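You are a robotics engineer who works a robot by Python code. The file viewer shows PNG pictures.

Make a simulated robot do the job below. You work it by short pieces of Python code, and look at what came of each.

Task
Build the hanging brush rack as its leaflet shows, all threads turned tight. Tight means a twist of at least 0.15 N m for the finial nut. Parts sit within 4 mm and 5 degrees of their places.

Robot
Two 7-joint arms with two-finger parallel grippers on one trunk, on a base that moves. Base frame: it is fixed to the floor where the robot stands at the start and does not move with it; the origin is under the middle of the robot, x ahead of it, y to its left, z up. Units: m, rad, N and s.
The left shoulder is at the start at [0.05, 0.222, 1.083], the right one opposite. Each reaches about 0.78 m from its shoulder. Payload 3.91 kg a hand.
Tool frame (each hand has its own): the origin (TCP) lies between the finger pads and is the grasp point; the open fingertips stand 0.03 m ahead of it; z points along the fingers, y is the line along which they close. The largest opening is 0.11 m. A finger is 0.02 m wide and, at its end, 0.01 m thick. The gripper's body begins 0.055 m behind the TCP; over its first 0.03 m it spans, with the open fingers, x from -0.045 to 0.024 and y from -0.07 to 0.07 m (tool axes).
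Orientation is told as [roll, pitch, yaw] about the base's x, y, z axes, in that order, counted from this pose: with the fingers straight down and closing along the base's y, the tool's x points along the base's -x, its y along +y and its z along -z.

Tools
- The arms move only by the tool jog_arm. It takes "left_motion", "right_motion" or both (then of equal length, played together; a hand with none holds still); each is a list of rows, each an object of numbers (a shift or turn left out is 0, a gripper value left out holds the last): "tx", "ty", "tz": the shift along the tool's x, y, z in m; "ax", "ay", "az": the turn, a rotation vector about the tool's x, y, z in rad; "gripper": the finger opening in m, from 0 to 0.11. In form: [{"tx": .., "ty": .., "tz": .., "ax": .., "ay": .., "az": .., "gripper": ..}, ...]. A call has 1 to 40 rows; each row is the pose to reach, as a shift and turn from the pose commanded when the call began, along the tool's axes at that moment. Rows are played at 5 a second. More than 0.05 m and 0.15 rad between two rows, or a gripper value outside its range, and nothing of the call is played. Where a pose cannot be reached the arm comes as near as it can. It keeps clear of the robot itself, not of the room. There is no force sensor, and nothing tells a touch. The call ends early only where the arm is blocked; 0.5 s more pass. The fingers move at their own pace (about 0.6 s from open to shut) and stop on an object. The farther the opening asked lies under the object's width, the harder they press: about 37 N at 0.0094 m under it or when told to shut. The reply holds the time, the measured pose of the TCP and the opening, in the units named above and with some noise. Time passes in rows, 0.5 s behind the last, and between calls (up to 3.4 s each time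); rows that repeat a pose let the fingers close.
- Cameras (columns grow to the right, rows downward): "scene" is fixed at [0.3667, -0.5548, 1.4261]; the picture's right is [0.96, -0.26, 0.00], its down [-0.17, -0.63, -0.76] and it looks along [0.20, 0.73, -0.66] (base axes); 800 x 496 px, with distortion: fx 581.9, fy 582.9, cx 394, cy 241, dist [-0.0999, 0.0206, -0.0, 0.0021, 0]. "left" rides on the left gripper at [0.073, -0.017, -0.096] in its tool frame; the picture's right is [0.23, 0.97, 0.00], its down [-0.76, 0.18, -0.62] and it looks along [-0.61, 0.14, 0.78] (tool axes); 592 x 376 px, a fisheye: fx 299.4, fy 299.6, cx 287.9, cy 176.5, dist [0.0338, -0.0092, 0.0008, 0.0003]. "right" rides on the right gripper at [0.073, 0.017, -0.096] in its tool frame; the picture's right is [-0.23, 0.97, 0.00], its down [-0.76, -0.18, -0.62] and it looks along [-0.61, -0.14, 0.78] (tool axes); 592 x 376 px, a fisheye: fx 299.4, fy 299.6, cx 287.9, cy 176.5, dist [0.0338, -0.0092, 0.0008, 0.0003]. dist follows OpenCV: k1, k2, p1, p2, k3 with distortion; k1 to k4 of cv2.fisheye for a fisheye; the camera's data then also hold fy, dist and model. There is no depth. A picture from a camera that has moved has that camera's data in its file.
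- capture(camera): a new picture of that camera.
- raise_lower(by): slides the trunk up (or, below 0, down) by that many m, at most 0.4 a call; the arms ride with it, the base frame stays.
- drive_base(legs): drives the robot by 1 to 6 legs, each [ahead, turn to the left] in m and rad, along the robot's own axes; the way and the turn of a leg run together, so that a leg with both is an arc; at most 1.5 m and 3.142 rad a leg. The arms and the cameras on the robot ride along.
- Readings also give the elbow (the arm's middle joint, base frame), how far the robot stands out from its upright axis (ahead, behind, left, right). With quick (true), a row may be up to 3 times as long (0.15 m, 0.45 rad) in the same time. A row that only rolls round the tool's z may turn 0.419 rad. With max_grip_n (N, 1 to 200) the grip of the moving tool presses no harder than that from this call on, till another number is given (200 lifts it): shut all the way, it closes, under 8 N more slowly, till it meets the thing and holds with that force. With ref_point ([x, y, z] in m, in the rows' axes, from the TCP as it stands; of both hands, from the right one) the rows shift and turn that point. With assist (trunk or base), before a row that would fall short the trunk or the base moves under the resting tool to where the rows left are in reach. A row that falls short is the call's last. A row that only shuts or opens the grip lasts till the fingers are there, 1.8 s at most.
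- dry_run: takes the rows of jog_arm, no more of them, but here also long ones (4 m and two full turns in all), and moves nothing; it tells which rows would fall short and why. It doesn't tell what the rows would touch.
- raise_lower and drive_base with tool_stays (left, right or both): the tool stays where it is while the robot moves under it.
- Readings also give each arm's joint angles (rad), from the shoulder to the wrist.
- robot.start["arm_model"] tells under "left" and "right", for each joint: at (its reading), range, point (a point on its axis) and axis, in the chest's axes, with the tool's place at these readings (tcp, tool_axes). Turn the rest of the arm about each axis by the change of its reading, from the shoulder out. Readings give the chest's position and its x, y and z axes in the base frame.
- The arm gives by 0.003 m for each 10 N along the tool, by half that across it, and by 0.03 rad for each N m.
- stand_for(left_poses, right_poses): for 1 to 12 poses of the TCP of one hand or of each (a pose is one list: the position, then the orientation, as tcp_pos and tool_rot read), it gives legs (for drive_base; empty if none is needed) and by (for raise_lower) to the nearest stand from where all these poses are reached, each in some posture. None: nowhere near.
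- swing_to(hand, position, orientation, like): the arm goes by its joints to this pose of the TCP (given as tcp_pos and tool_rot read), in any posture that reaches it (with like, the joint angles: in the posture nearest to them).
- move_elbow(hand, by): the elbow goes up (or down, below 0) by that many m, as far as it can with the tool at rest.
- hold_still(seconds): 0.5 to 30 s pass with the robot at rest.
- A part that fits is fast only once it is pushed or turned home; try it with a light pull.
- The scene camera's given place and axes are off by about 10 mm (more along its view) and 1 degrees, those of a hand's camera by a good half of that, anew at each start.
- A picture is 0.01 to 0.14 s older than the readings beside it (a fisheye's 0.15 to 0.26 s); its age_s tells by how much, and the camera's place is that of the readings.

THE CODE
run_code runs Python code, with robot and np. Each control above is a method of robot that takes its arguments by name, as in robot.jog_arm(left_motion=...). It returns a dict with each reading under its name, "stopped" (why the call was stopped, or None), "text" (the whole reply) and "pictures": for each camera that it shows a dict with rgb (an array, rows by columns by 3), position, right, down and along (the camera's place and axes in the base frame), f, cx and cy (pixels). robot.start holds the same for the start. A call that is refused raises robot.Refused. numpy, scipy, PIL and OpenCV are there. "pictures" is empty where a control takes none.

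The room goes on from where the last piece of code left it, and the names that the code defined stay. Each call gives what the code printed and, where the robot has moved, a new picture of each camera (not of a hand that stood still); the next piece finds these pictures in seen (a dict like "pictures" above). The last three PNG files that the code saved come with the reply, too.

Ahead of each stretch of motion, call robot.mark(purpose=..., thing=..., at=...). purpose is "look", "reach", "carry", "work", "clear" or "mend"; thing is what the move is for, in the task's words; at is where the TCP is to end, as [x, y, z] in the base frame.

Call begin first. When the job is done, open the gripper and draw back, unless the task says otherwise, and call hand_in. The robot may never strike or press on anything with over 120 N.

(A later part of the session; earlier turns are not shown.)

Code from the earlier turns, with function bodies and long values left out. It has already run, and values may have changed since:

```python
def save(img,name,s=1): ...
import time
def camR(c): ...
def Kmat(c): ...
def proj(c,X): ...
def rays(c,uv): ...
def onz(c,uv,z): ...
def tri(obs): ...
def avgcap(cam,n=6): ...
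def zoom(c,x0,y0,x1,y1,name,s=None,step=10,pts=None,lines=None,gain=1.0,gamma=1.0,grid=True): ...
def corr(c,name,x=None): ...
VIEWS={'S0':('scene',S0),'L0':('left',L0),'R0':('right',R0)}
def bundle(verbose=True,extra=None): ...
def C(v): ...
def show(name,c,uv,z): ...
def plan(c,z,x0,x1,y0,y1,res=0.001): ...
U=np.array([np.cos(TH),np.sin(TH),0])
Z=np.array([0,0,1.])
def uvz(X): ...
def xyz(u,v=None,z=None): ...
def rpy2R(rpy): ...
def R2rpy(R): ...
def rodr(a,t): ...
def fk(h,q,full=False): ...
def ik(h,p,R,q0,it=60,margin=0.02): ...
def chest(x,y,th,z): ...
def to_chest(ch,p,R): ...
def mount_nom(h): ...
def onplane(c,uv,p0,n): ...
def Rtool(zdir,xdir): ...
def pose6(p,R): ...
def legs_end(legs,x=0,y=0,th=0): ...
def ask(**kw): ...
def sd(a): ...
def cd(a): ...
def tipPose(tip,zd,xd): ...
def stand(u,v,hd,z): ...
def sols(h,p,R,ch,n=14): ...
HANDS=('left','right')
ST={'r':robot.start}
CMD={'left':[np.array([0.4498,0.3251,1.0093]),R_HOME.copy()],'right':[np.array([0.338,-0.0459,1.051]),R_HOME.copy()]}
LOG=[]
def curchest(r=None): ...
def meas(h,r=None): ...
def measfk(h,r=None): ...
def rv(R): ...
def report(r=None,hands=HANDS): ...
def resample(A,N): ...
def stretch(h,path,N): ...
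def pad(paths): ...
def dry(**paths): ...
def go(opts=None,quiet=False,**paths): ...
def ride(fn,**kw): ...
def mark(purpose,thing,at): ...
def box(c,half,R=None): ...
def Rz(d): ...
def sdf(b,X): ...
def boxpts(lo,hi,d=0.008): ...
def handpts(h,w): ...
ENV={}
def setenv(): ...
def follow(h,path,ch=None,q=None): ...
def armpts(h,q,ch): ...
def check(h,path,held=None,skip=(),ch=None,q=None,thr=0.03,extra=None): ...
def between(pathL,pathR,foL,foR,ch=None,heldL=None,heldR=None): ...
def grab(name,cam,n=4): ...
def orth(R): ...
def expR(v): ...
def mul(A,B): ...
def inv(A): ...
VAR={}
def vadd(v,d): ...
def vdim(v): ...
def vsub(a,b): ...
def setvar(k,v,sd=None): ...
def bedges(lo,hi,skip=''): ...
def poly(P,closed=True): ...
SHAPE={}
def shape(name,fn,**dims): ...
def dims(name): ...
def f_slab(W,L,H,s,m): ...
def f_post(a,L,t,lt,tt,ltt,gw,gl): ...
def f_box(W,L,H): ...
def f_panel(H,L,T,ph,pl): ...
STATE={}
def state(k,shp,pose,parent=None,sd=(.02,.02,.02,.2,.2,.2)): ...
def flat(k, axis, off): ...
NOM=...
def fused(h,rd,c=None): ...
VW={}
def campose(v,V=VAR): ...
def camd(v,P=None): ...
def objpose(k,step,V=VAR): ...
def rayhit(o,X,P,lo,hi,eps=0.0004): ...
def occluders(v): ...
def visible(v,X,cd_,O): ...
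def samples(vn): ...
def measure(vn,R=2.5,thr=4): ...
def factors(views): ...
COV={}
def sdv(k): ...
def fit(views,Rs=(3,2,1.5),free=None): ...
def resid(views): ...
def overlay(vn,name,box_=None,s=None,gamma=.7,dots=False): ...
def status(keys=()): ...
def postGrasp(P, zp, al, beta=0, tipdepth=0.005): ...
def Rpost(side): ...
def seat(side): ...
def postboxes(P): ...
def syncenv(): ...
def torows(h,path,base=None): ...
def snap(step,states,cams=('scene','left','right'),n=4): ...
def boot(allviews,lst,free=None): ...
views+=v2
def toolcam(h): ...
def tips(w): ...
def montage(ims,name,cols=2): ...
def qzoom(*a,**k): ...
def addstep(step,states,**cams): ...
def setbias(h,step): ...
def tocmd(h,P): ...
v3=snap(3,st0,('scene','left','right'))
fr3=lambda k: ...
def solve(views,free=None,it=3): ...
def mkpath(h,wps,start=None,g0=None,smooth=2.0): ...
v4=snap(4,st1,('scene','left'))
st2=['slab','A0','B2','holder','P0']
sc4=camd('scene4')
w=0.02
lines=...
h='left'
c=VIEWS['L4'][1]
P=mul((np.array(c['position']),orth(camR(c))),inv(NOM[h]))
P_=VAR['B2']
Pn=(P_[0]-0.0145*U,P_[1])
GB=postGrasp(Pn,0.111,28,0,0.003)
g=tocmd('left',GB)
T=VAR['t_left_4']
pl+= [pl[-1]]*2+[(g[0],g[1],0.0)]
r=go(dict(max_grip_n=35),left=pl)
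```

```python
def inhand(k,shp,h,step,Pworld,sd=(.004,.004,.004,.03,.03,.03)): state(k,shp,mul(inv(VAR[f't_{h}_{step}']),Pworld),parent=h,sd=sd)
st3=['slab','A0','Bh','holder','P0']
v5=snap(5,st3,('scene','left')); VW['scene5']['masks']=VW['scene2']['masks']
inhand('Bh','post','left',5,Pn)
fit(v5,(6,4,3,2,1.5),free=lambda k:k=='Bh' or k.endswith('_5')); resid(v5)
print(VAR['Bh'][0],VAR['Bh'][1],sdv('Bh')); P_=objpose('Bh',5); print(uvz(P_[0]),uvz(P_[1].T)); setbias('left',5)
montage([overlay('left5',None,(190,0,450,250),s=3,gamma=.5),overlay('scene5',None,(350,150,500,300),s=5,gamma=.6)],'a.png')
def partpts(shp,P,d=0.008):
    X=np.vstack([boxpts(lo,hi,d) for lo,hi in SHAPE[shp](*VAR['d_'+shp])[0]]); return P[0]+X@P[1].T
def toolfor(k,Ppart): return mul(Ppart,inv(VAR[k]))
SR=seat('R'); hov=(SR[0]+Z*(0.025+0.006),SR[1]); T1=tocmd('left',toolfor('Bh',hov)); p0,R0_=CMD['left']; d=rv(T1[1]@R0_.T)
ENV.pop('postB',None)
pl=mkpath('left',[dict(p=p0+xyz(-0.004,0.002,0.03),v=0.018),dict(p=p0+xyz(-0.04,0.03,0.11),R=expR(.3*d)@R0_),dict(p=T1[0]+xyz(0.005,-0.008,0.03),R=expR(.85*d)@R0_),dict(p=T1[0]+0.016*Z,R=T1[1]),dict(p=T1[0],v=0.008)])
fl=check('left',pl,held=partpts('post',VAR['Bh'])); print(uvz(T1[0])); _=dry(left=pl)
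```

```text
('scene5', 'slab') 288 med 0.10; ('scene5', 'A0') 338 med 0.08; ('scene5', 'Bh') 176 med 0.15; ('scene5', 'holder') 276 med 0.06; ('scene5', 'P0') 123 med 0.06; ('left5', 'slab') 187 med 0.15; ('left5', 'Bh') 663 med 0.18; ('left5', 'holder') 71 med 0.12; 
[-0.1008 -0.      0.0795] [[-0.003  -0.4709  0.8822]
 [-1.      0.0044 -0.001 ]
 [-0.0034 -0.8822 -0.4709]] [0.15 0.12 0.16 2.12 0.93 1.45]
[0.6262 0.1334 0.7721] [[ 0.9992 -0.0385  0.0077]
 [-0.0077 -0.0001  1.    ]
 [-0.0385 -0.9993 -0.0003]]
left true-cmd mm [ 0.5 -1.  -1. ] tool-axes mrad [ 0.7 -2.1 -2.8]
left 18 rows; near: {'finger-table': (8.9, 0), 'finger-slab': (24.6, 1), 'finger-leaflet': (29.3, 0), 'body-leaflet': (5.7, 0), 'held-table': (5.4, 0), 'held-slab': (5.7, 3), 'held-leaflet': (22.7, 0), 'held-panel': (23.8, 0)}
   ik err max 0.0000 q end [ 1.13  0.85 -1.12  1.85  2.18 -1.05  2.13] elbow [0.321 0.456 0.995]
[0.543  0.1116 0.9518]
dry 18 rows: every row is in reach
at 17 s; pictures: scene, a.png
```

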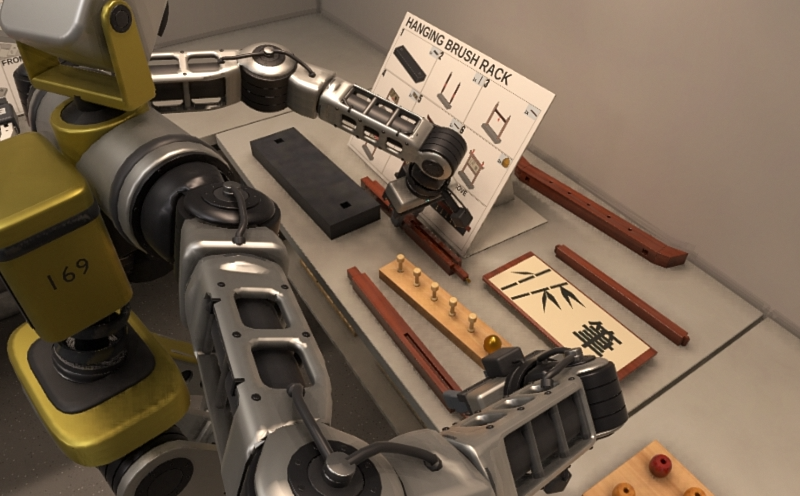

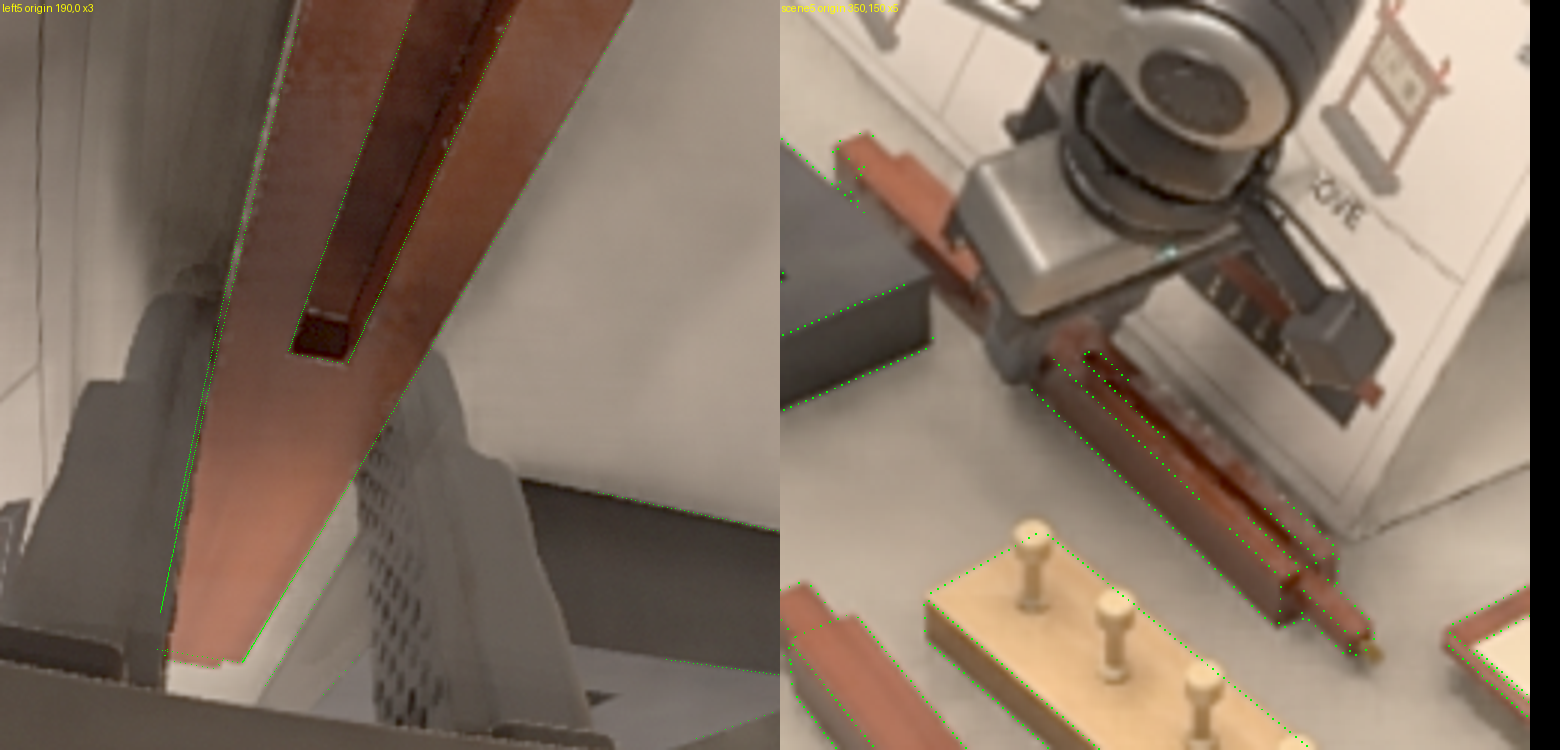

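```python
pl=mkpath('left',[dict(p=p0+xyz(-0.003,0.002,0.045),v=0.02),dict(p=p0+xyz(-0.035,0.03,0.125),R=expR(.3*d)@R0_),dict(p=T1[0]+xyz(0.005,-0.008,0.03),R=expR(.85*d)@R0_),dict(p=T1[0]+0.016*Z,R=T1[1]),dict(p=T1[0],v=0.008)])
fl=check('left',pl[2:],held=partpts('post',VAR['Bh']))
mark('carry','post',toolfor('Bh',SR)[0])
r=go(left=pl)
```

```text
left 17 rows; near: {'finger-slab': (29.6, 0), 'body-leaflet': (23.4, 0), 'held-slab': (7.1, 16)}
   ik err max 0.0000 q end [ 1.14  0.85 -1.14  1.85  2.19 -1.05  2.12] elbow [0.321 0.457 0.997]
t 21.5 stopped None base [0.1524, 0.0471, 0.536] chest [0.1516, 0.0422, 1.0774]
left uvz [0.5429 0.111  0.9509] meas-cmd mm [-0.1 -0.6 -0.9] mrad [ 0.5 -3.5 -0.5] | fk-cmd [ 0.7 -0.5 -0.6] [ 1.9 -1.5  2.1] w 0.0234
   q [1.121, 0.843, -1.114, 1.848, 2.171, -1.054, 2.135] elbow [0.323 0.454 0.993]
at 22 s; pictures: scene, left
```

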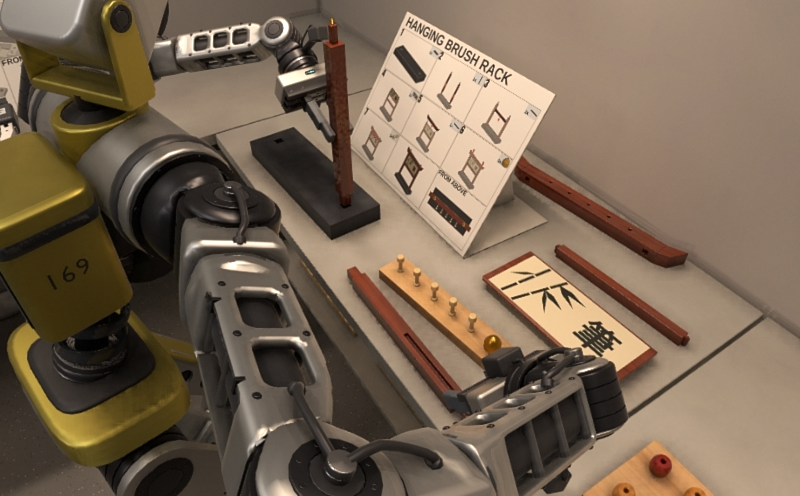

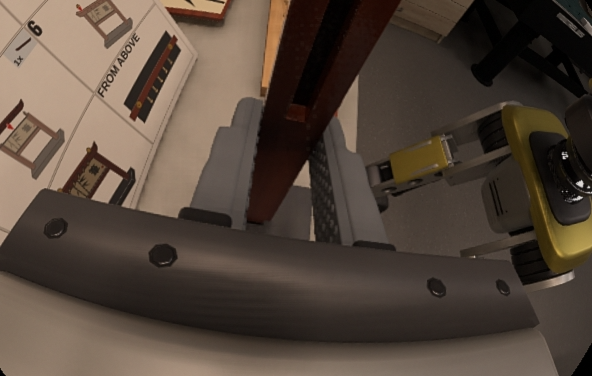

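```python
state('Bh2','post',VAR['Bh'],parent='left',sd=(.001,.0005,.001,.005,.01,.005))
st4=['slab','A0','Bh2','holder','P0']
v6=snap(6,st4,n=8); VW['scene6']['masks']=VW['scene2']['masks']; VW['right6']['only']=['A0','holder','slab','Bh2']
for n,uv in (('x2',(128.3,90.5)),): pass
fr=lambda k:k=='Bh2' or k.endswith('_6')
fit(v6,(3,2,1.5),free=fr); resid(v6)
def rel(k,step,target,pt=(0,0,0)):
    P=objpose(k,step); e=P[0]+P[1]@np.array(pt)-target[0]; a=rv(P[1]@target[1].T)
    # covariance of the point
    ks=[q for q in (k,f't_{STATE[k][1]}_{step}') if q in COV['ix']]; J=np.zeros((3,len(COV['C'])))
    for q in ks:
        for j,dd in enumerate(np.eye(6)*1e-5):
            V_=dict(VAR); V_[q]=vadd(VAR[q],dd); P2=objpose(k,step,V_); J[:,COV['ix'][q].start+j]=uvz(P2[0]+P2[1]@np.array(pt)-target[0]-e)/1e-5
    print(k,pt,'offset mm',(uvz(e)*1e3).round(2),'sd',(np.sqrt(np.diag(J@COV['C']@J.T))*1e3).round(2),'turn mrad',(uvz(a)*1e3).round(1)); return e,a
e,a=rel('Bh2',6,seat('R'),(0,0,-0.025)); setbias('left',6); print(vsub(VAR['Bh2'],VAR['Bh'])*1e3)
montage([overlay('scene6',None,(320,165,375,225),s=14,gamma=.55),overlay('left6',None,(230,160,325,245),s=9,gamma=.5)],'a.png')
montage([overlay('scene6',None,(290,5,390,245),s=4,gamma=.55),overlay('right6',None,(240,165,340,300),s=7,gamma=.6)],'b.png')
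```

```text
('scene6', 'slab') 264 med 0.11; ('scene6', 'A0') 335 med 0.08; ('scene6', 'Bh2') 339 med 0.24; ('scene6', 'holder') 271 med 0.06; ('scene6', 'P0') 123 med 0.06; ('left6', 'slab') 37 med 0.15; ('left6', 'Bh2') 642 med 0.30; ('left6', 'holder') 7 med 0.14; ('left6', 'P0') 64 med 0.22; ('right6', 'slab') 115 med 0.26; ('right6', 'A0') 275 med 0.23; ('right6', 'Bh2') 61 med 0.16; ('right6', 'holder') 364 med 0.15; 
Bh2 (0, 0, -0.025) offset mm [ 0.32 -0.36  5.83] sd [0.17 0.23 0.23] turn mrad [-1.7 -3.9 -2.4]
left true-cmd mm [ 0.3 -1.  -0.2] tool-axes mrad [-2.  -1.   4.2]
[-0.8126  0.1195  0.6748  2.4122  0.6409 -2.5287]
at 22 s; pictures: a.png, b.png
```

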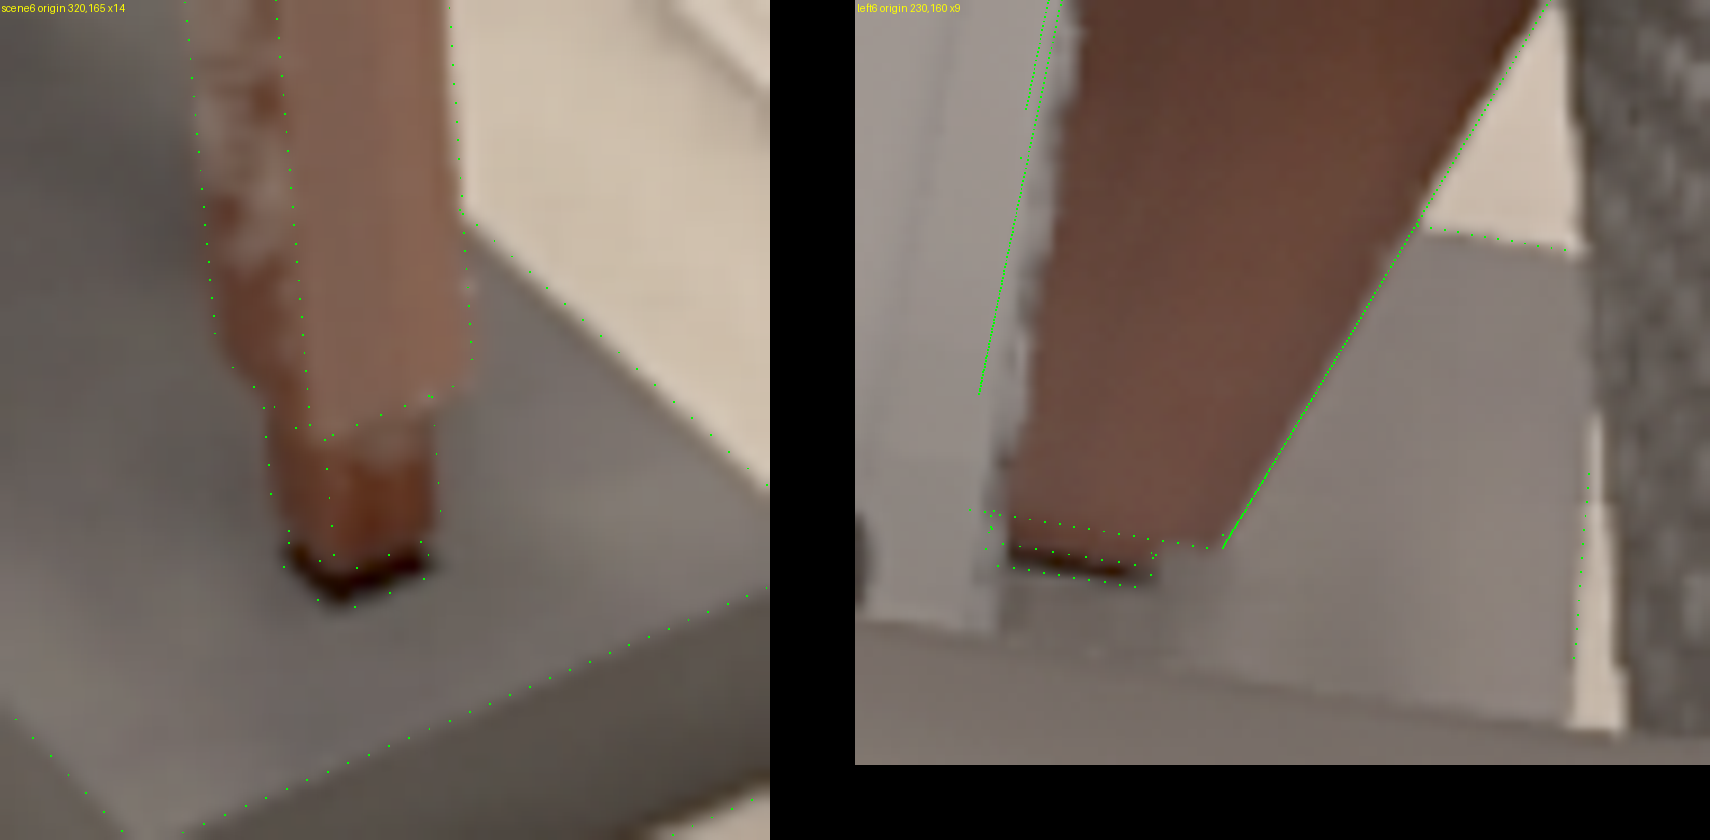

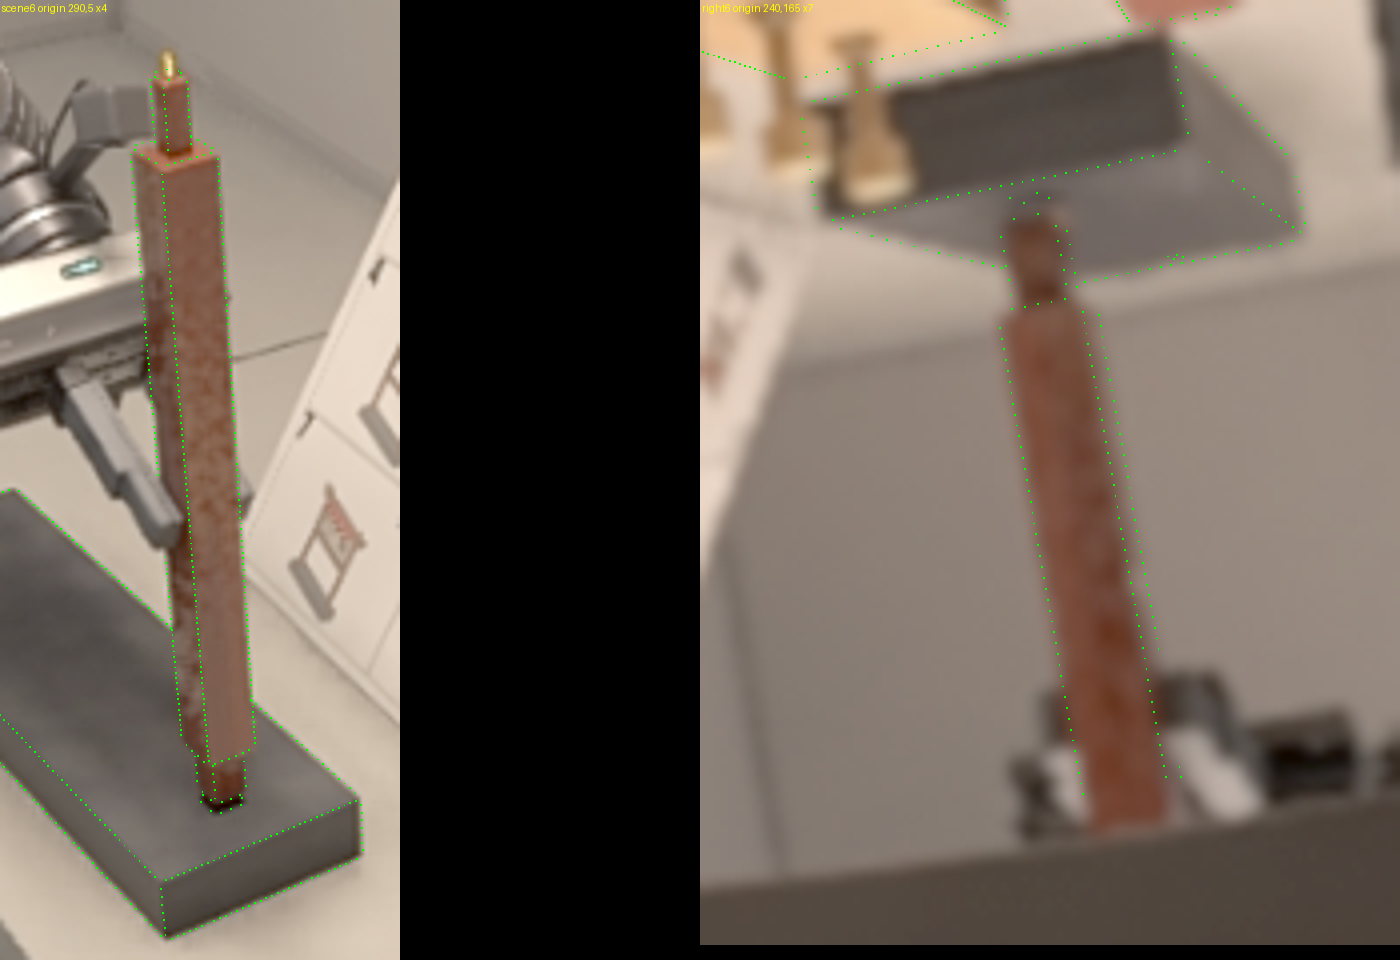

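```python
def shiftcmd(h,pivot,dp,da=np.zeros(3),base=None):
    p,R=base or CMD[h]; dR=expR(np.array(da,float)); return pivot+dR@(p-pivot)+dp,dR@R
P=objpose('Bh2',6); tipw=P[0]-0.025*P[1][:,2]
al=shiftcmd('left',tipw,-e*[1,1,0],-a)
pl=mkpath('left',[dict(p=al[0]-0.002*Z,R=al[1],n=1.5),dict(p=al[0]-(e[2]+0.005)*Z,v=0.004)],smooth=1)
mark('carry','post',toolfor('Bh2',SR)[0])
r=go(left=pl)
```

```text
t 22.8 stopped None base [0.1524, 0.0471, 0.536] chest [0.1516, 0.0422, 1.0774]
left uvz [0.5436 0.1102 0.9399] meas-cmd mm [ 0.4 -1.5 -1.1] mrad [ 2.  -1.2  1.6] | fk-cmd [ 0.4 -1.4 -0.1] [ 0.5 -0.2 -2.8] w 0.0234
   q [1.101, 0.838, -1.121, 1.84, 2.164, -1.049, 2.117] elbow [0.317 0.453 0.989]
at 23 s; pictures: scene, left
```

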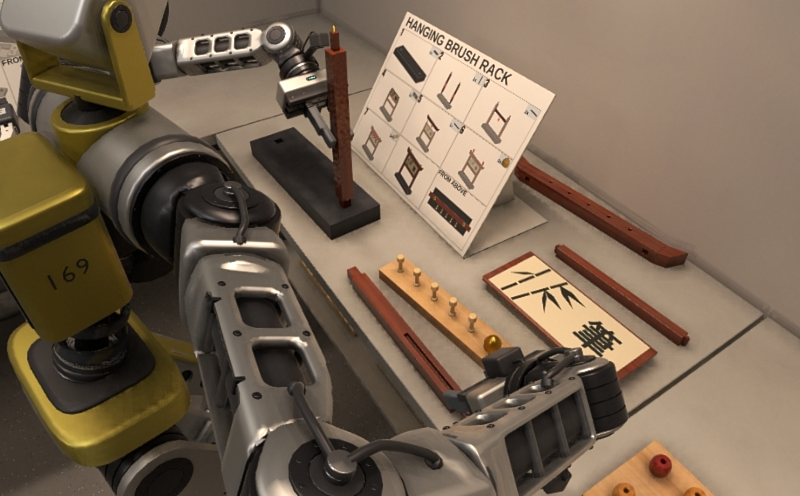

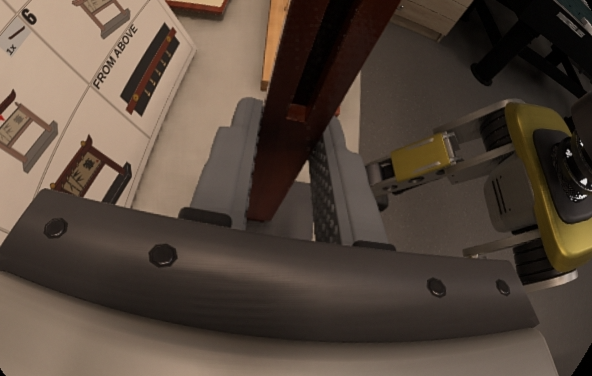

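```python
_rep=report
def report(r=None,hands=HANDS):
    r=r or ST['r']; _rep(r,hands); A=np.array(r['chest axes']); print('   chest lean (x up, y up) mrad',A[0][2]*1e3,A[1][2]*1e3)
p,R=CMD['left']
pl=mkpath('left',[dict(p=p-0.018*Z,v=0.006),dict(p=p-0.0245*Z,v=0.003)],smooth=1)
mark('work','post',toolfor('Bh2',SR)[0])
r=go(left=pl)
```

```text
t 24.3 stopped None base [0.1524, 0.0471, 0.536] chest [0.1504, 0.0418, 1.0789]
left uvz [0.5443 0.1114 0.9211] meas-cmd mm [ 1.2 -0.3  4.6] mrad [-3.1 -2.1 -1.6] | fk-cmd [0.9 0.3 4.7] [-1.2 -2.1  1. ] w 0.0234
   q [1.072, 0.84, -1.152, 1.82, 2.164, -1.023, 2.059] elbow [0.322 0.452 0.986]
   chest lean (x up, y up) mrad 0.8 -0.1
at 24 s; pictures: scene, left
```

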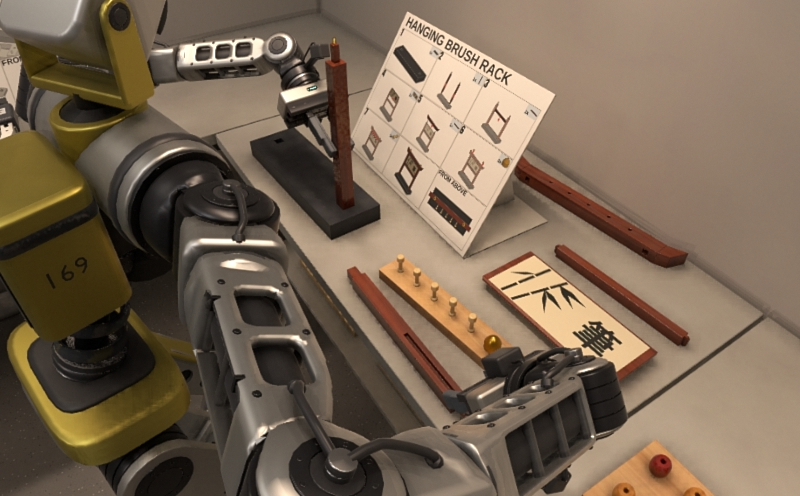

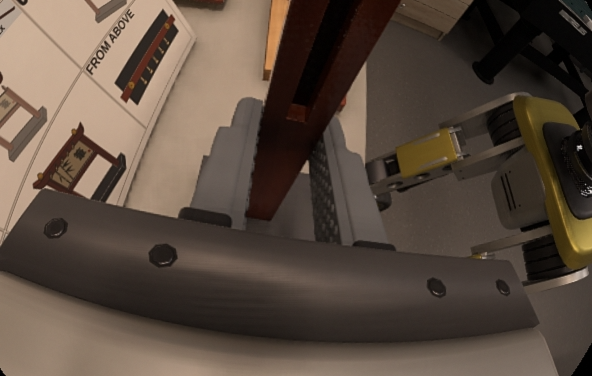

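```python
state('Bh3','post',VAR['Bh2'],parent='left',sd=(.002,.0005,.002,.005,.01,.005))
st5=['slab','A0','Bh3','holder','P0']
v7=snap(7,st5,n=8); VW['scene7']['masks']=VW['scene2']['masks']; VW['right7']['only']=['A0','holder','slab','Bh3']
fit(v7,(2,1.5),free=lambda k:k=='Bh3' or k.endswith('_7')); resid(v7)
e,a=rel('Bh3',7,seat('R')); setbias('left',7); print(vsub(VAR['Bh3'],VAR['Bh2'])*1e3)
montage([overlay('scene7',None,(320,175,375,225),s=14,gamma=.55),overlay('right7',None,(260,170,320,220),s=14,gamma=.5)],'a.png')
```

```text
('scene7', 'slab') 211 med 0.11; ('scene7', 'A0') 336 med 0.08; ('scene7', 'Bh3') 309 med 0.17; ('scene7', 'holder') 271 med 0.06; ('scene7', 'P0') 123 med 0.06; ('left7', 'slab') 6 med 0.22; ('left7', 'A0') 10 med 0.18; ('left7', 'Bh3') 671 med 0.33; ('left7', 'holder') 9 med 0.15; ('right7', 'slab') 114 med 0.22; ('right7', 'A0') 288 med 0.21; ('right7', 'Bh3') 63 med 0.21; ('right7', 'holder') 362 med 0.16; 
Bh3 (0, 0, 0) offset mm [ 0.04 -0.2  -0.01] sd [0.2  0.23 0.23] turn mrad [1.  1.1 1.7]
left true-cmd mm [ 0.5 -1.2  4.5] tool-axes mrad [-2.8  0.3  2.4]
[-0.3166 -0.1042 -0.0512  1.781  -2.3782  0.0721]
at 24 s; pictures: a.png
```

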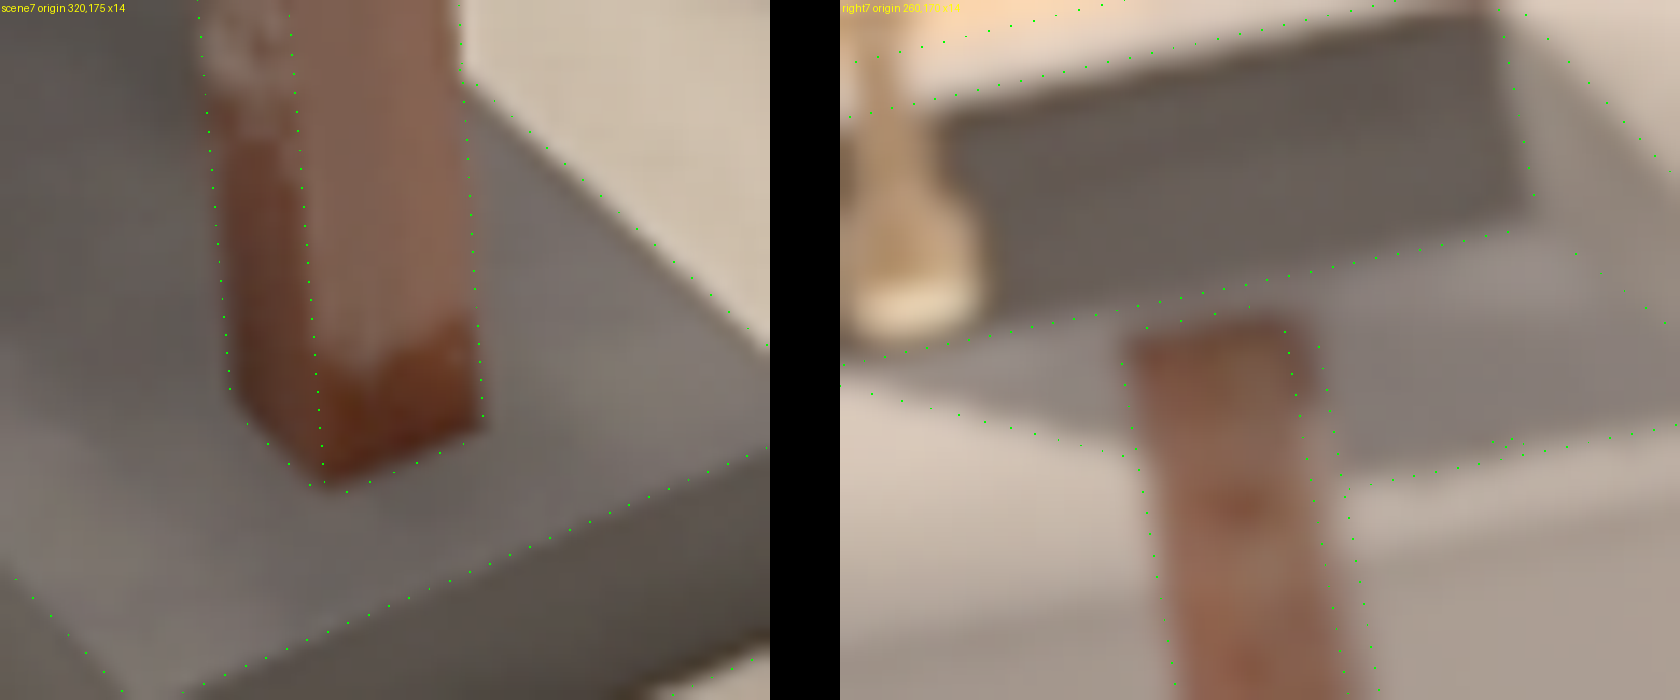

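```python
p,R=CMD['left']
pl=mkpath('left',[dict(p=p+0.0072*Z,v=0.004)],smooth=1)
mark('work','post',p+0.005*Z)
r=go(left=pl)
```

```text
t 25.3 stopped None base [0.1525, 0.047, 0.536] chest [0.1513, 0.0406, 1.0779]
left uvz [0.5445 0.1105 0.9234] meas-cmd mm [ 1.4 -1.2 -0.3] mrad [-2.   2.1 -4.6] | fk-cmd [ 0.5 -1.9 -0.5] [-1.3  0.  -3.9] w 0.0234
   q [1.077, 0.838, -1.148, 1.822, 2.166, -1.03, 2.066] elbow [0.318 0.455 0.985]
   chest lean (x up, y up) mrad 0.0 0.1
at 25 s; pictures: scene
```

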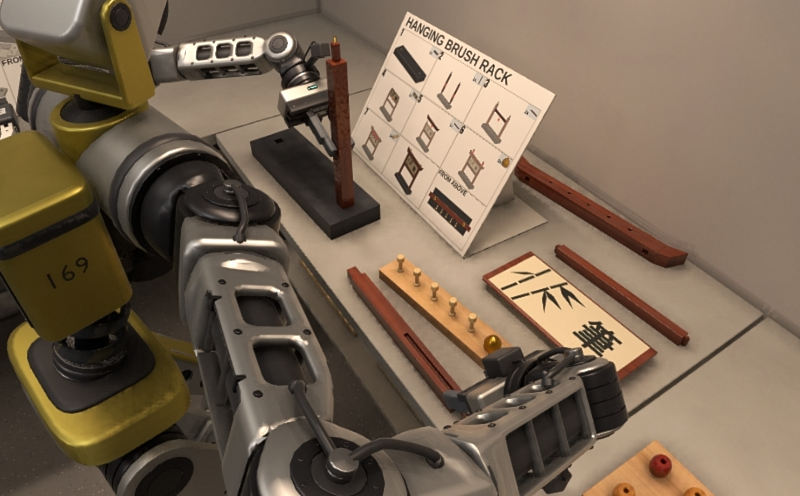

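```python
state('Bh4','post',VAR['Bh3'],parent='left',sd=(.002,.0005,.002,.005,.01,.005))
st6=['slab','A0','Bh4','holder','P0']
v8=snap(8,st6,n=8); VW['scene8']['masks']=VW['scene2']['masks']; VW['right8']['only']=['A0','holder','slab','Bh4']
fit(v8,(2,1.5),free=lambda k:k=='Bh4' or k.endswith('_8')); resid(v8)
e,a=rel('Bh4',8,seat('R')); setbias('left',8); print(vsub(VAR['Bh4'],VAR['Bh3'])*1e3)
a_=VIEWS['S8'][1]['rgb'].astype(int); b_=VIEWS['S7'][1]['rgb'].astype(int); save(np.clip(128+3*(a_-b_),0,255).astype(np.uint8)[20:260,230:420],'b.png',4)
montage([overlay('scene8',None,(320,175,375,225),s=14,gamma=.55),overlay('right8',None,(260,170,320,220),s=14,gamma=.5)],'a.png')
print(r['text'])
```

```text
('scene8', 'slab') 216 med 0.11; ('scene8', 'A0') 344 med 0.08; ('scene8', 'Bh4') 308 med 0.18; ('scene8', 'holder') 271 med 0.06; ('scene8', 'P0') 123 med 0.06; ('left8', 'slab') 7 med 0.30; ('left8', 'A0') 9 med 0.32; ('left8', 'Bh4') 679 med 0.34; ('left8', 'holder') 9 med 0.13; ('right8', 'slab') 112 med 0.24; ('right8', 'A0') 281 med 0.23; ('right8', 'Bh4') 63 med 0.23; ('right8', 'holder') 364 med 0.16; 
Bh4 (0, 0, 0) offset mm [0.21 0.25 1.15] sd [0.2  0.23 0.23] turn mrad [2.5 4.6 1.6]
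left true-cmd mm [ 1.1 -1.  -1.6] tool-axes mrad [-4.  -1.9 -0.5]
[ 0.1238  0.0559 -0.0125 -0.5335  0.7273 -0.2237]
clock: 25.3
left_tcp_pos: [0.4716, 0.2938, 0.9234]
left_tool_rot: [0.006, 1.083, 1.921]
left_width: 0.0234
left_joint angles: [1.077, 0.838, -1.148, 1.822, 2.166, -1.03, 2.066]
left_elbow: [0.1394, 0.5374, 0.9846]
right_tcp_pos: [0.5543, -0.1937, 0.8531]
right_tool_rot: [0.003, -0.733, 1.866]
right_width: 0.0505
right_joint angles: [1.251, 2.046, -1.686, 1.993, -0.792, 1.143, 1.403]
right_elbow: [0.35, -0.418, 1.1107]
left joints allow a turn about the tool's z of: [5.236, -1.396]
trunk travel left (down, up): [-0.319, 0.164]
robot x, y, heading: [0.1525, 0.047, 0.536]
stands out: [0.487, 0.293, 0.502, 0.588]
chest position: [0.1513, 0.0406, 1.0779]
chest axes: [[0.8608, 0.5089, 0.0], [-0.5089, 0.8608, 0.0001], [0.0001, -0.0001, 1.0]]
at 25 s; pictures: b.png, a.png
```

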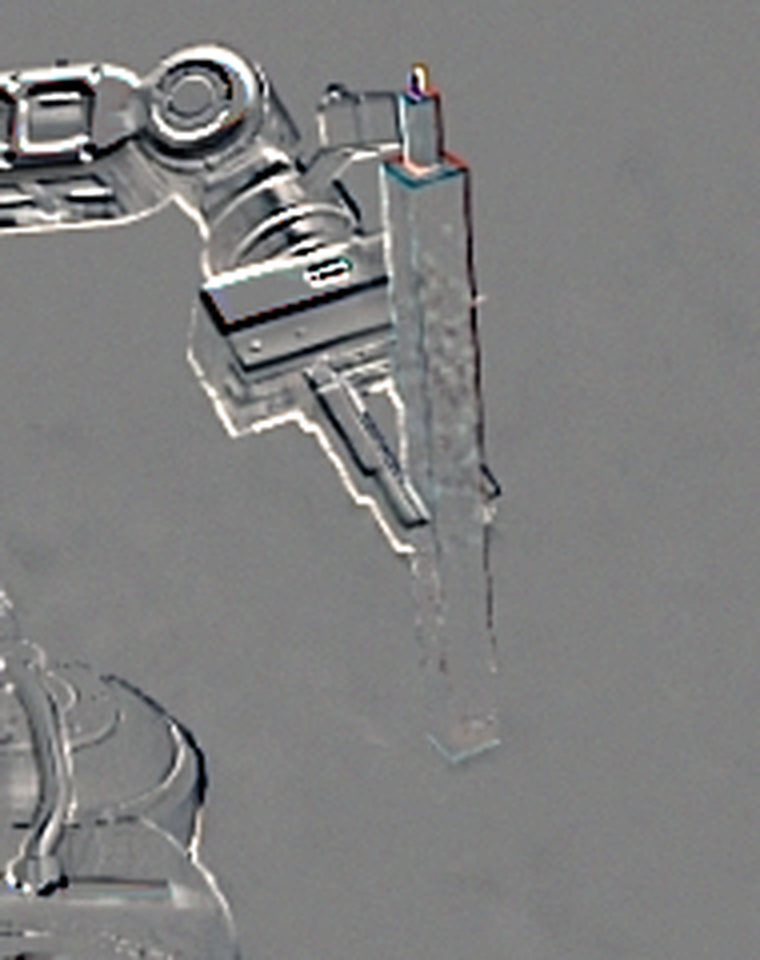

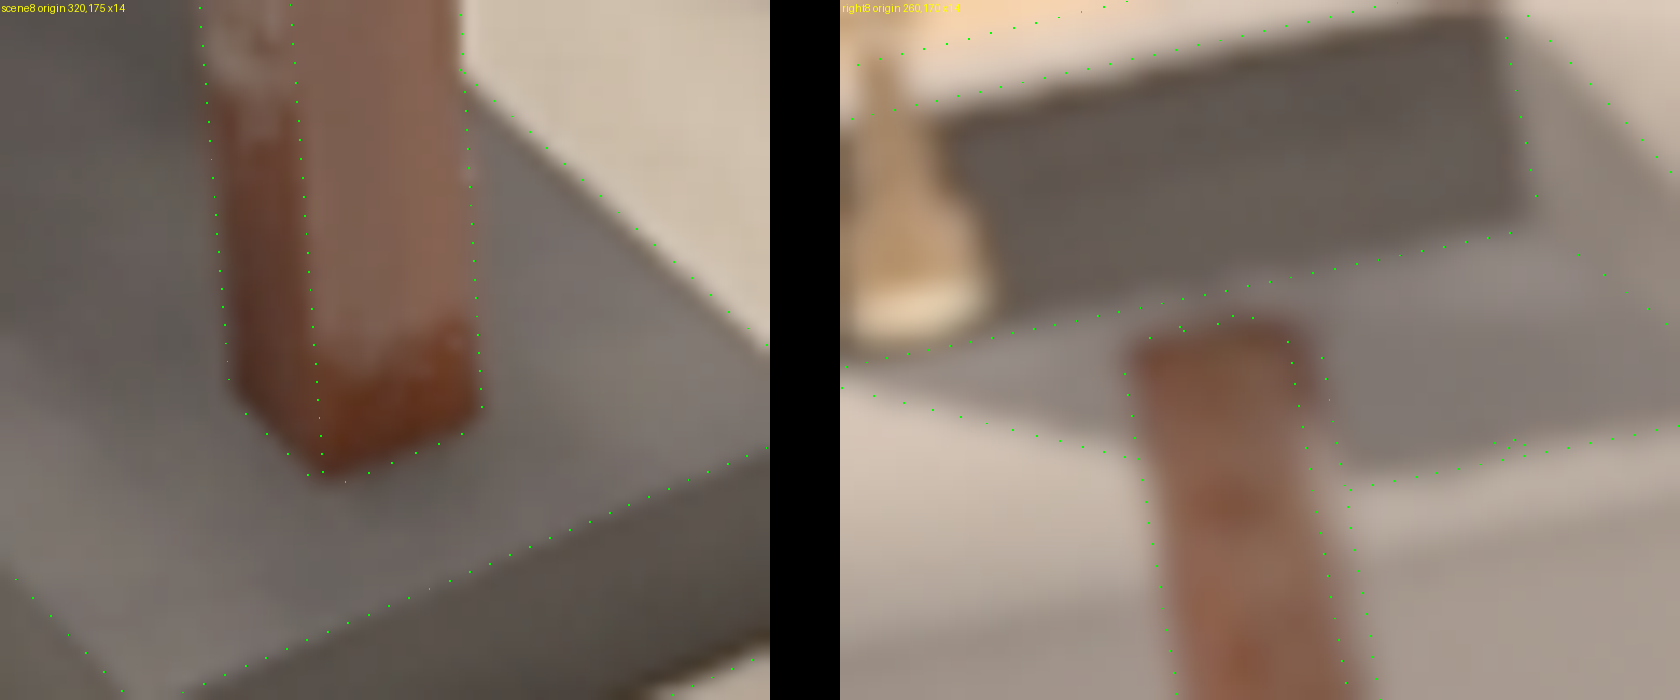

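```python
p,R=CMD['left']; zseat=p[2]-0.0022
pl=mkpath('left',[dict(p=np.r_[p[:2],zseat-0.0105],v=0.005),dict(n=1)],smooth=1)
mark('work','post',np.r_[p[:2],zseat])
r=go(left=pl)
pl=mkpath('left',[dict(p=np.r_[p[:2],zseat+0.003],v=0.006)],smooth=1)
r=go(left=pl)
state('Bh5','post',VAR['Bh4'],parent='left',sd=(.002,.0005,.002,.005,.01,.005))
st7=['slab','A0','Bh5','holder','P0']
v9=snap(9,st7,n=6); VW['scene9']['masks']=VW['scene2']['masks']; VW['right9']['only']=['A0','holder','slab','Bh5']
fit(v9,(2,1.5),free=lambda k:k=='Bh5' or k.endswith('_9'))
e,a=rel('Bh5',9,seat('R')); setbias('left',9); print(vsub(VAR['Bh5'],VAR['Bh4'])*1e3)
```

```text
t 26.4 stopped None base [0.1524, 0.0471, 0.536] chest [0.1497, 0.0421, 1.0783]
left uvz [0.5445 0.1125 0.9204] meas-cmd mm [1.4 0.8 9.4] mrad [-13.1  -3.9  -1.1] | fk-cmd [ 1.3  1.  10. ] [-10.6  -3.7  -2.3] w 0.0234
   q [1.063, 0.836, -1.143, 1.812, 2.171, -1.028, 2.047] elbow [0.316 0.454 0.982]
   chest lean (x up, y up) mrad 1.8 -0.2
t 27.6 stopped None base [0.1525, 0.0471, 0.536] chest [0.1523, 0.0434, 1.0778]
left uvz [0.5445 0.1092 0.9229] meas-cmd mm [ 1.3 -2.5 -1.6] mrad [-6.1 -4.  -0.1] | fk-cmd [ 1.6 -0.4 -1.5] [-5.  -4.6 -1.2] w 0.0234
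   q [1.07, 0.84, -1.143, 1.829, 2.162, -1.023, 2.066] elbow [0.316 0.453 0.988]
   chest lean (x up, y up) mrad -0.1 0.1
Bh5 (0, 0, 0) offset mm [-0.15  0.21  1.43] sd [0.2  0.24 0.23] turn mrad [7.6 2.5 5. ]
left true-cmd mm [ 0.5 -1.6 -2.2] tool-axes mrad [-1.   2.7  2. ]
[-0.5137  0.1744 -1.0245  1.0223 -9.6253 -2.3239]
at 28 s; pictures: scene
```

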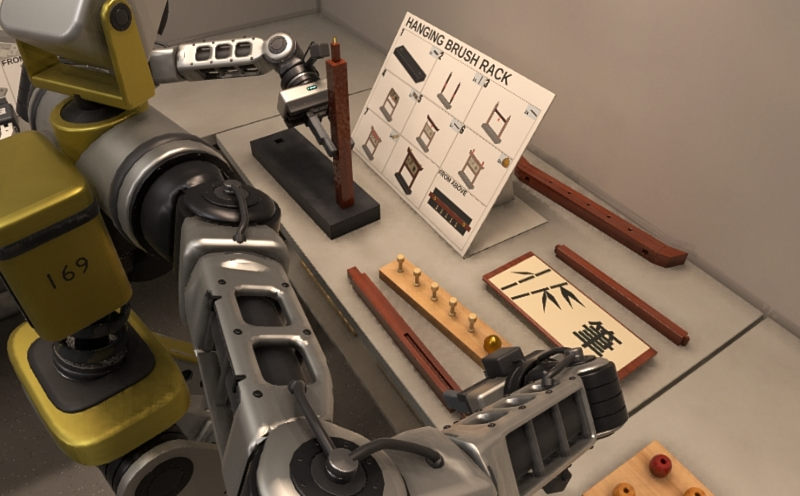

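```python
p,R=CMD['left']; p1=p-0.0035*Z
pl=mkpath('left',[dict(p=p1,v=0.004)],smooth=1); pl+=[(p1,R,0.0),(p1,R,0.06)]
pl+=mkpath('left',[dict(p=p1-0.05*R[:,2]+xyz(-0.004,0,0),v=0.025),dict(p=p1-0.075*R[:,2]+xyz(-0.05,0.02,0),v=0.035)],start=(p1,R),g0=0.06)
mark('clear','post',pl[-1][0])
r=go(left=pl)
setbias('right',9)
GA=postGrasp(VAR['A0'],0.245,42,0,0.002); g=tocmd('right',GA)
pr=mkpath('right',[dict(p=g[0]-0.025*g[1][:,2],R=g[1],v=0.02),dict(p=g[0],v=0.01)]); check('right',pr)
pr+=[pr[-1]]*2+[(g[0],g[1],0.0)]
mark('reach','post',GA[0])
r=go(dict(max_grip_n=37),right=pr)
```

```text
t 30.1 stopped None base [0.1525, 0.0471, 0.536] chest [0.1521, 0.0434, 1.0779]
left uvz [0.4937 0.1967 0.9555] meas-cmd mm [ 0.1 -1.2 -0.8] mrad [-1.  -0.8  2.7] | fk-cmd [ 1.3  0.1 -0.6] [-0.8 -0.5  0.8] w 0.0595
   q [1.009, 1.15, -1.005, 1.946, 2.351, -1.168, 1.955] elbow [0.239 0.498 1.014]
   chest lean (x up, y up) mrad 0.0 0.0
right true-cmd mm [ 1.  -0.5 -1.2] tool-axes mrad [-3.8 -0.7  4.5]
right 7 rows; near: {'finger-postA': (12.0, 3), 'finger-table': (3.9, 6)}
   ik err max 0.0000 q end [ 1.19  1.92 -1.84  2.04 -0.82  0.87  1.37] elbow [ 0.219 -0.518  1.104]
t 32.7 stopped None base [0.1524, 0.0471, 0.536] chest [0.1508, 0.0417, 1.077]
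right uvz [ 0.4548 -0.3361  0.7936] meas-cmd mm [ 0.7 -3.6  0.3] mrad [-5.2  3.1  1.6] | fk-cmd [-0.9 -1.1  0.3] [-3.3  3.5  3.5] w 0.0238
   q [1.218, 1.916, -1.85, 2.037, -0.84, 0.885, 1.391] elbow [ 0.218 -0.52   1.1  ]
   chest lean (x up, y up) mrad 0.1 -0.2
at 33 s; pictures: scene, right, left
```

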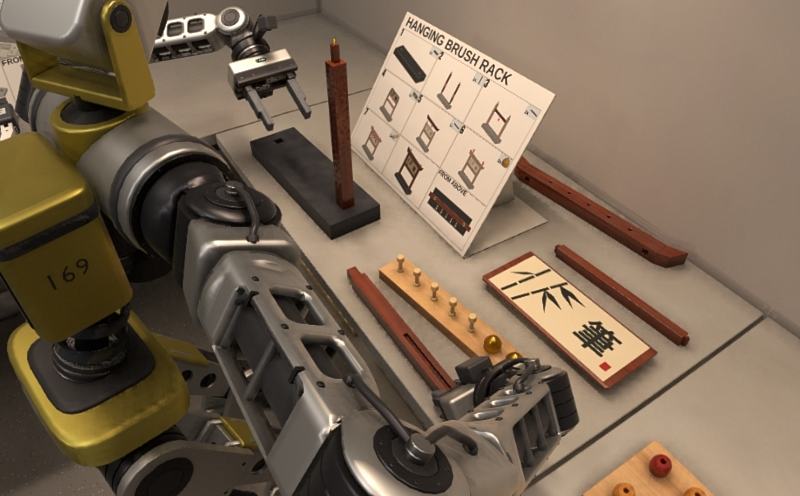

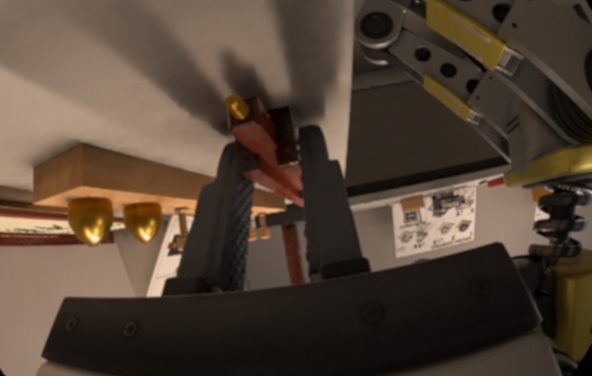

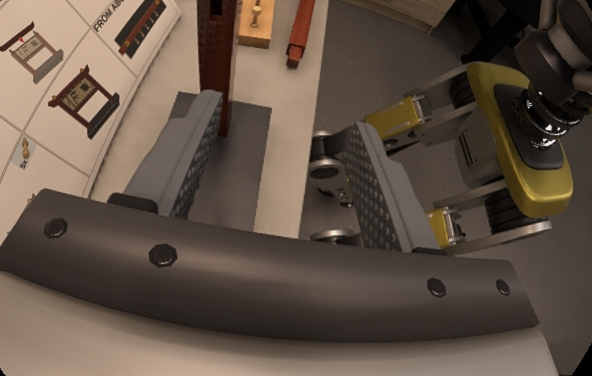

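```python
state('BR','post',seat('R'),sd=(.001,.001,.001,.02,.02,.02))
st8=['slab','Ah','BR','holder','P0']
v10=snap(10,st8,n=6); SM=[(0,0),(200,0),(280,200),(340,380),(340,496),(0,496)]; VW['scene10']['masks']=[SM]; VW['right10']['only']=['Ah','holder','BR']
inhand('Ah','post','right',10,VAR['A0'],sd=(.002,.002,.002,.02,.02,.02))
fit(v10,(4,3,2,1.5),free=lambda k:k in('BR','Ah') or k.endswith('_10')); resid(v10)
allv=views+v3+v4+v5+v6+v7+v10
t=time.time(); fit(allv,(1.5,)); print(time.time()-t); status(['slab','A0','holder','P0'])
P=VAR['BR']; print('BR',uvz(P[0]-seat('R')[0])*1e3,uvz(rv(P[1]@seat('R')[1].T))*1e3,sdv('BR'))
print(VAR['Ah'],sdv('Ah')); setbias('right',10); setbias('left',10)
montage([overlay('right10',None,(190,80,350,240),s=5,gamma=.5),overlay('left10',None,(160,0,340,200),s=4,gamma=.5)],'a.png')
```

```text
('scene10', 'slab') 281 med 0.11; ('scene10', 'Ah') 248 med 0.07; ('scene10', 'BR') 324 med 0.16; ('scene10', 'holder') 263 med 0.05; ('scene10', 'P0') 171 med 0.06; ('left10', 'slab') 117 med 0.16; ('left10', 'Ah') 59 med 0.20; ('left10', 'BR') 325 med 0.17; ('left10', 'holder') 59 med 0.15; ('right10', 'Ah') 255 med 0.33; ('right10', 'BR') 33 med 0.18; ('right10', 'holder') 265 med 0.24; 
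7.314410924911499
left mount [-8.3  3.5  4.2 -1.8 -0.8 -0.7] [0.28 0.19 0.48 0.94 1.03 0.99]
right mount [  0.9   3.6   9.3 -16.4   1.5   0.7] [0.35 0.23 0.56 1.11 1.01 1.13]
scene [-7.3  2.9 -0.9  1.3  3.4 15.5] [0.83 0.96 1.06 0.55 0.72 0.84] zt [0.7601] [0.37]
slab {'W': 103.28, 'L': 339.19, 'H': 33.22, 's': 269.55, 'm': 16.29} [0.14 0.44 0.07 0.37 0.09]
post {'a': 23.5, 'L': 269.09, 't': 15.64, 'lt': 24.83, 'tt': 9.78, 'ltt': 28.06, 'gw': 7.15, 'gl': 129.38} [0.04 0.33 0.06 0.09 0.05 0.09 0.04 0.19]
holder {'W': 49.73, 'L': 289.45, 'H': 19.27} [0.09 0.36 0.06]
panel {'H': 103.79, 'L': 258.33, 'T': 5.68, 'ph': 100.72, 'pl': 236.43} [0.35 0.38 0.25 0.93 0.33]
slab [0.5439 0.2228 0.7934] yaw -0.17 [0.35 0.38 0.37 0.32 0.37 0.85]
A0 [ 0.4718 -0.0683  0.7718] [-0.0611 -0.9981 -0.0003] [0.27 0.33 0.37 0.33 0.39 0.85]
holder [ 0.5437 -0.2144  0.7794] yaw 4.22 [0.3  0.39 0.37 0.33 0.38 0.92]
P0 [ 0.6847 -0.3097  0.7801] yaw -1.07 [0.46 0.49 0.44 1.27 2.87 1.42]
BR [ 0.0426 -0.0769  0.4363] [ 2.429  -0.4275 -8.8654] [0.31 0.37 0.39 2.08 1.05 5.34]
(array([-0.1843, -0.0012,  0.1942]), array([[ 0.0112, -0.6662,  0.7457],
       [-0.9999, -0.0115,  0.0047],
       [ 0.0055, -0.7457, -0.6663]])) [0.39 0.36 0.49 3.99 1.33 3.57]
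right true-cmd mm [-0.  -1.7  0.5] tool-axes mrad [-2.5  4.8  1.9]
left true-cmd mm [ 0.2 -1.3 -1.9] tool-axes mrad [-0.1  1.2  0.1]
at 33 s; pictures: a.png
```

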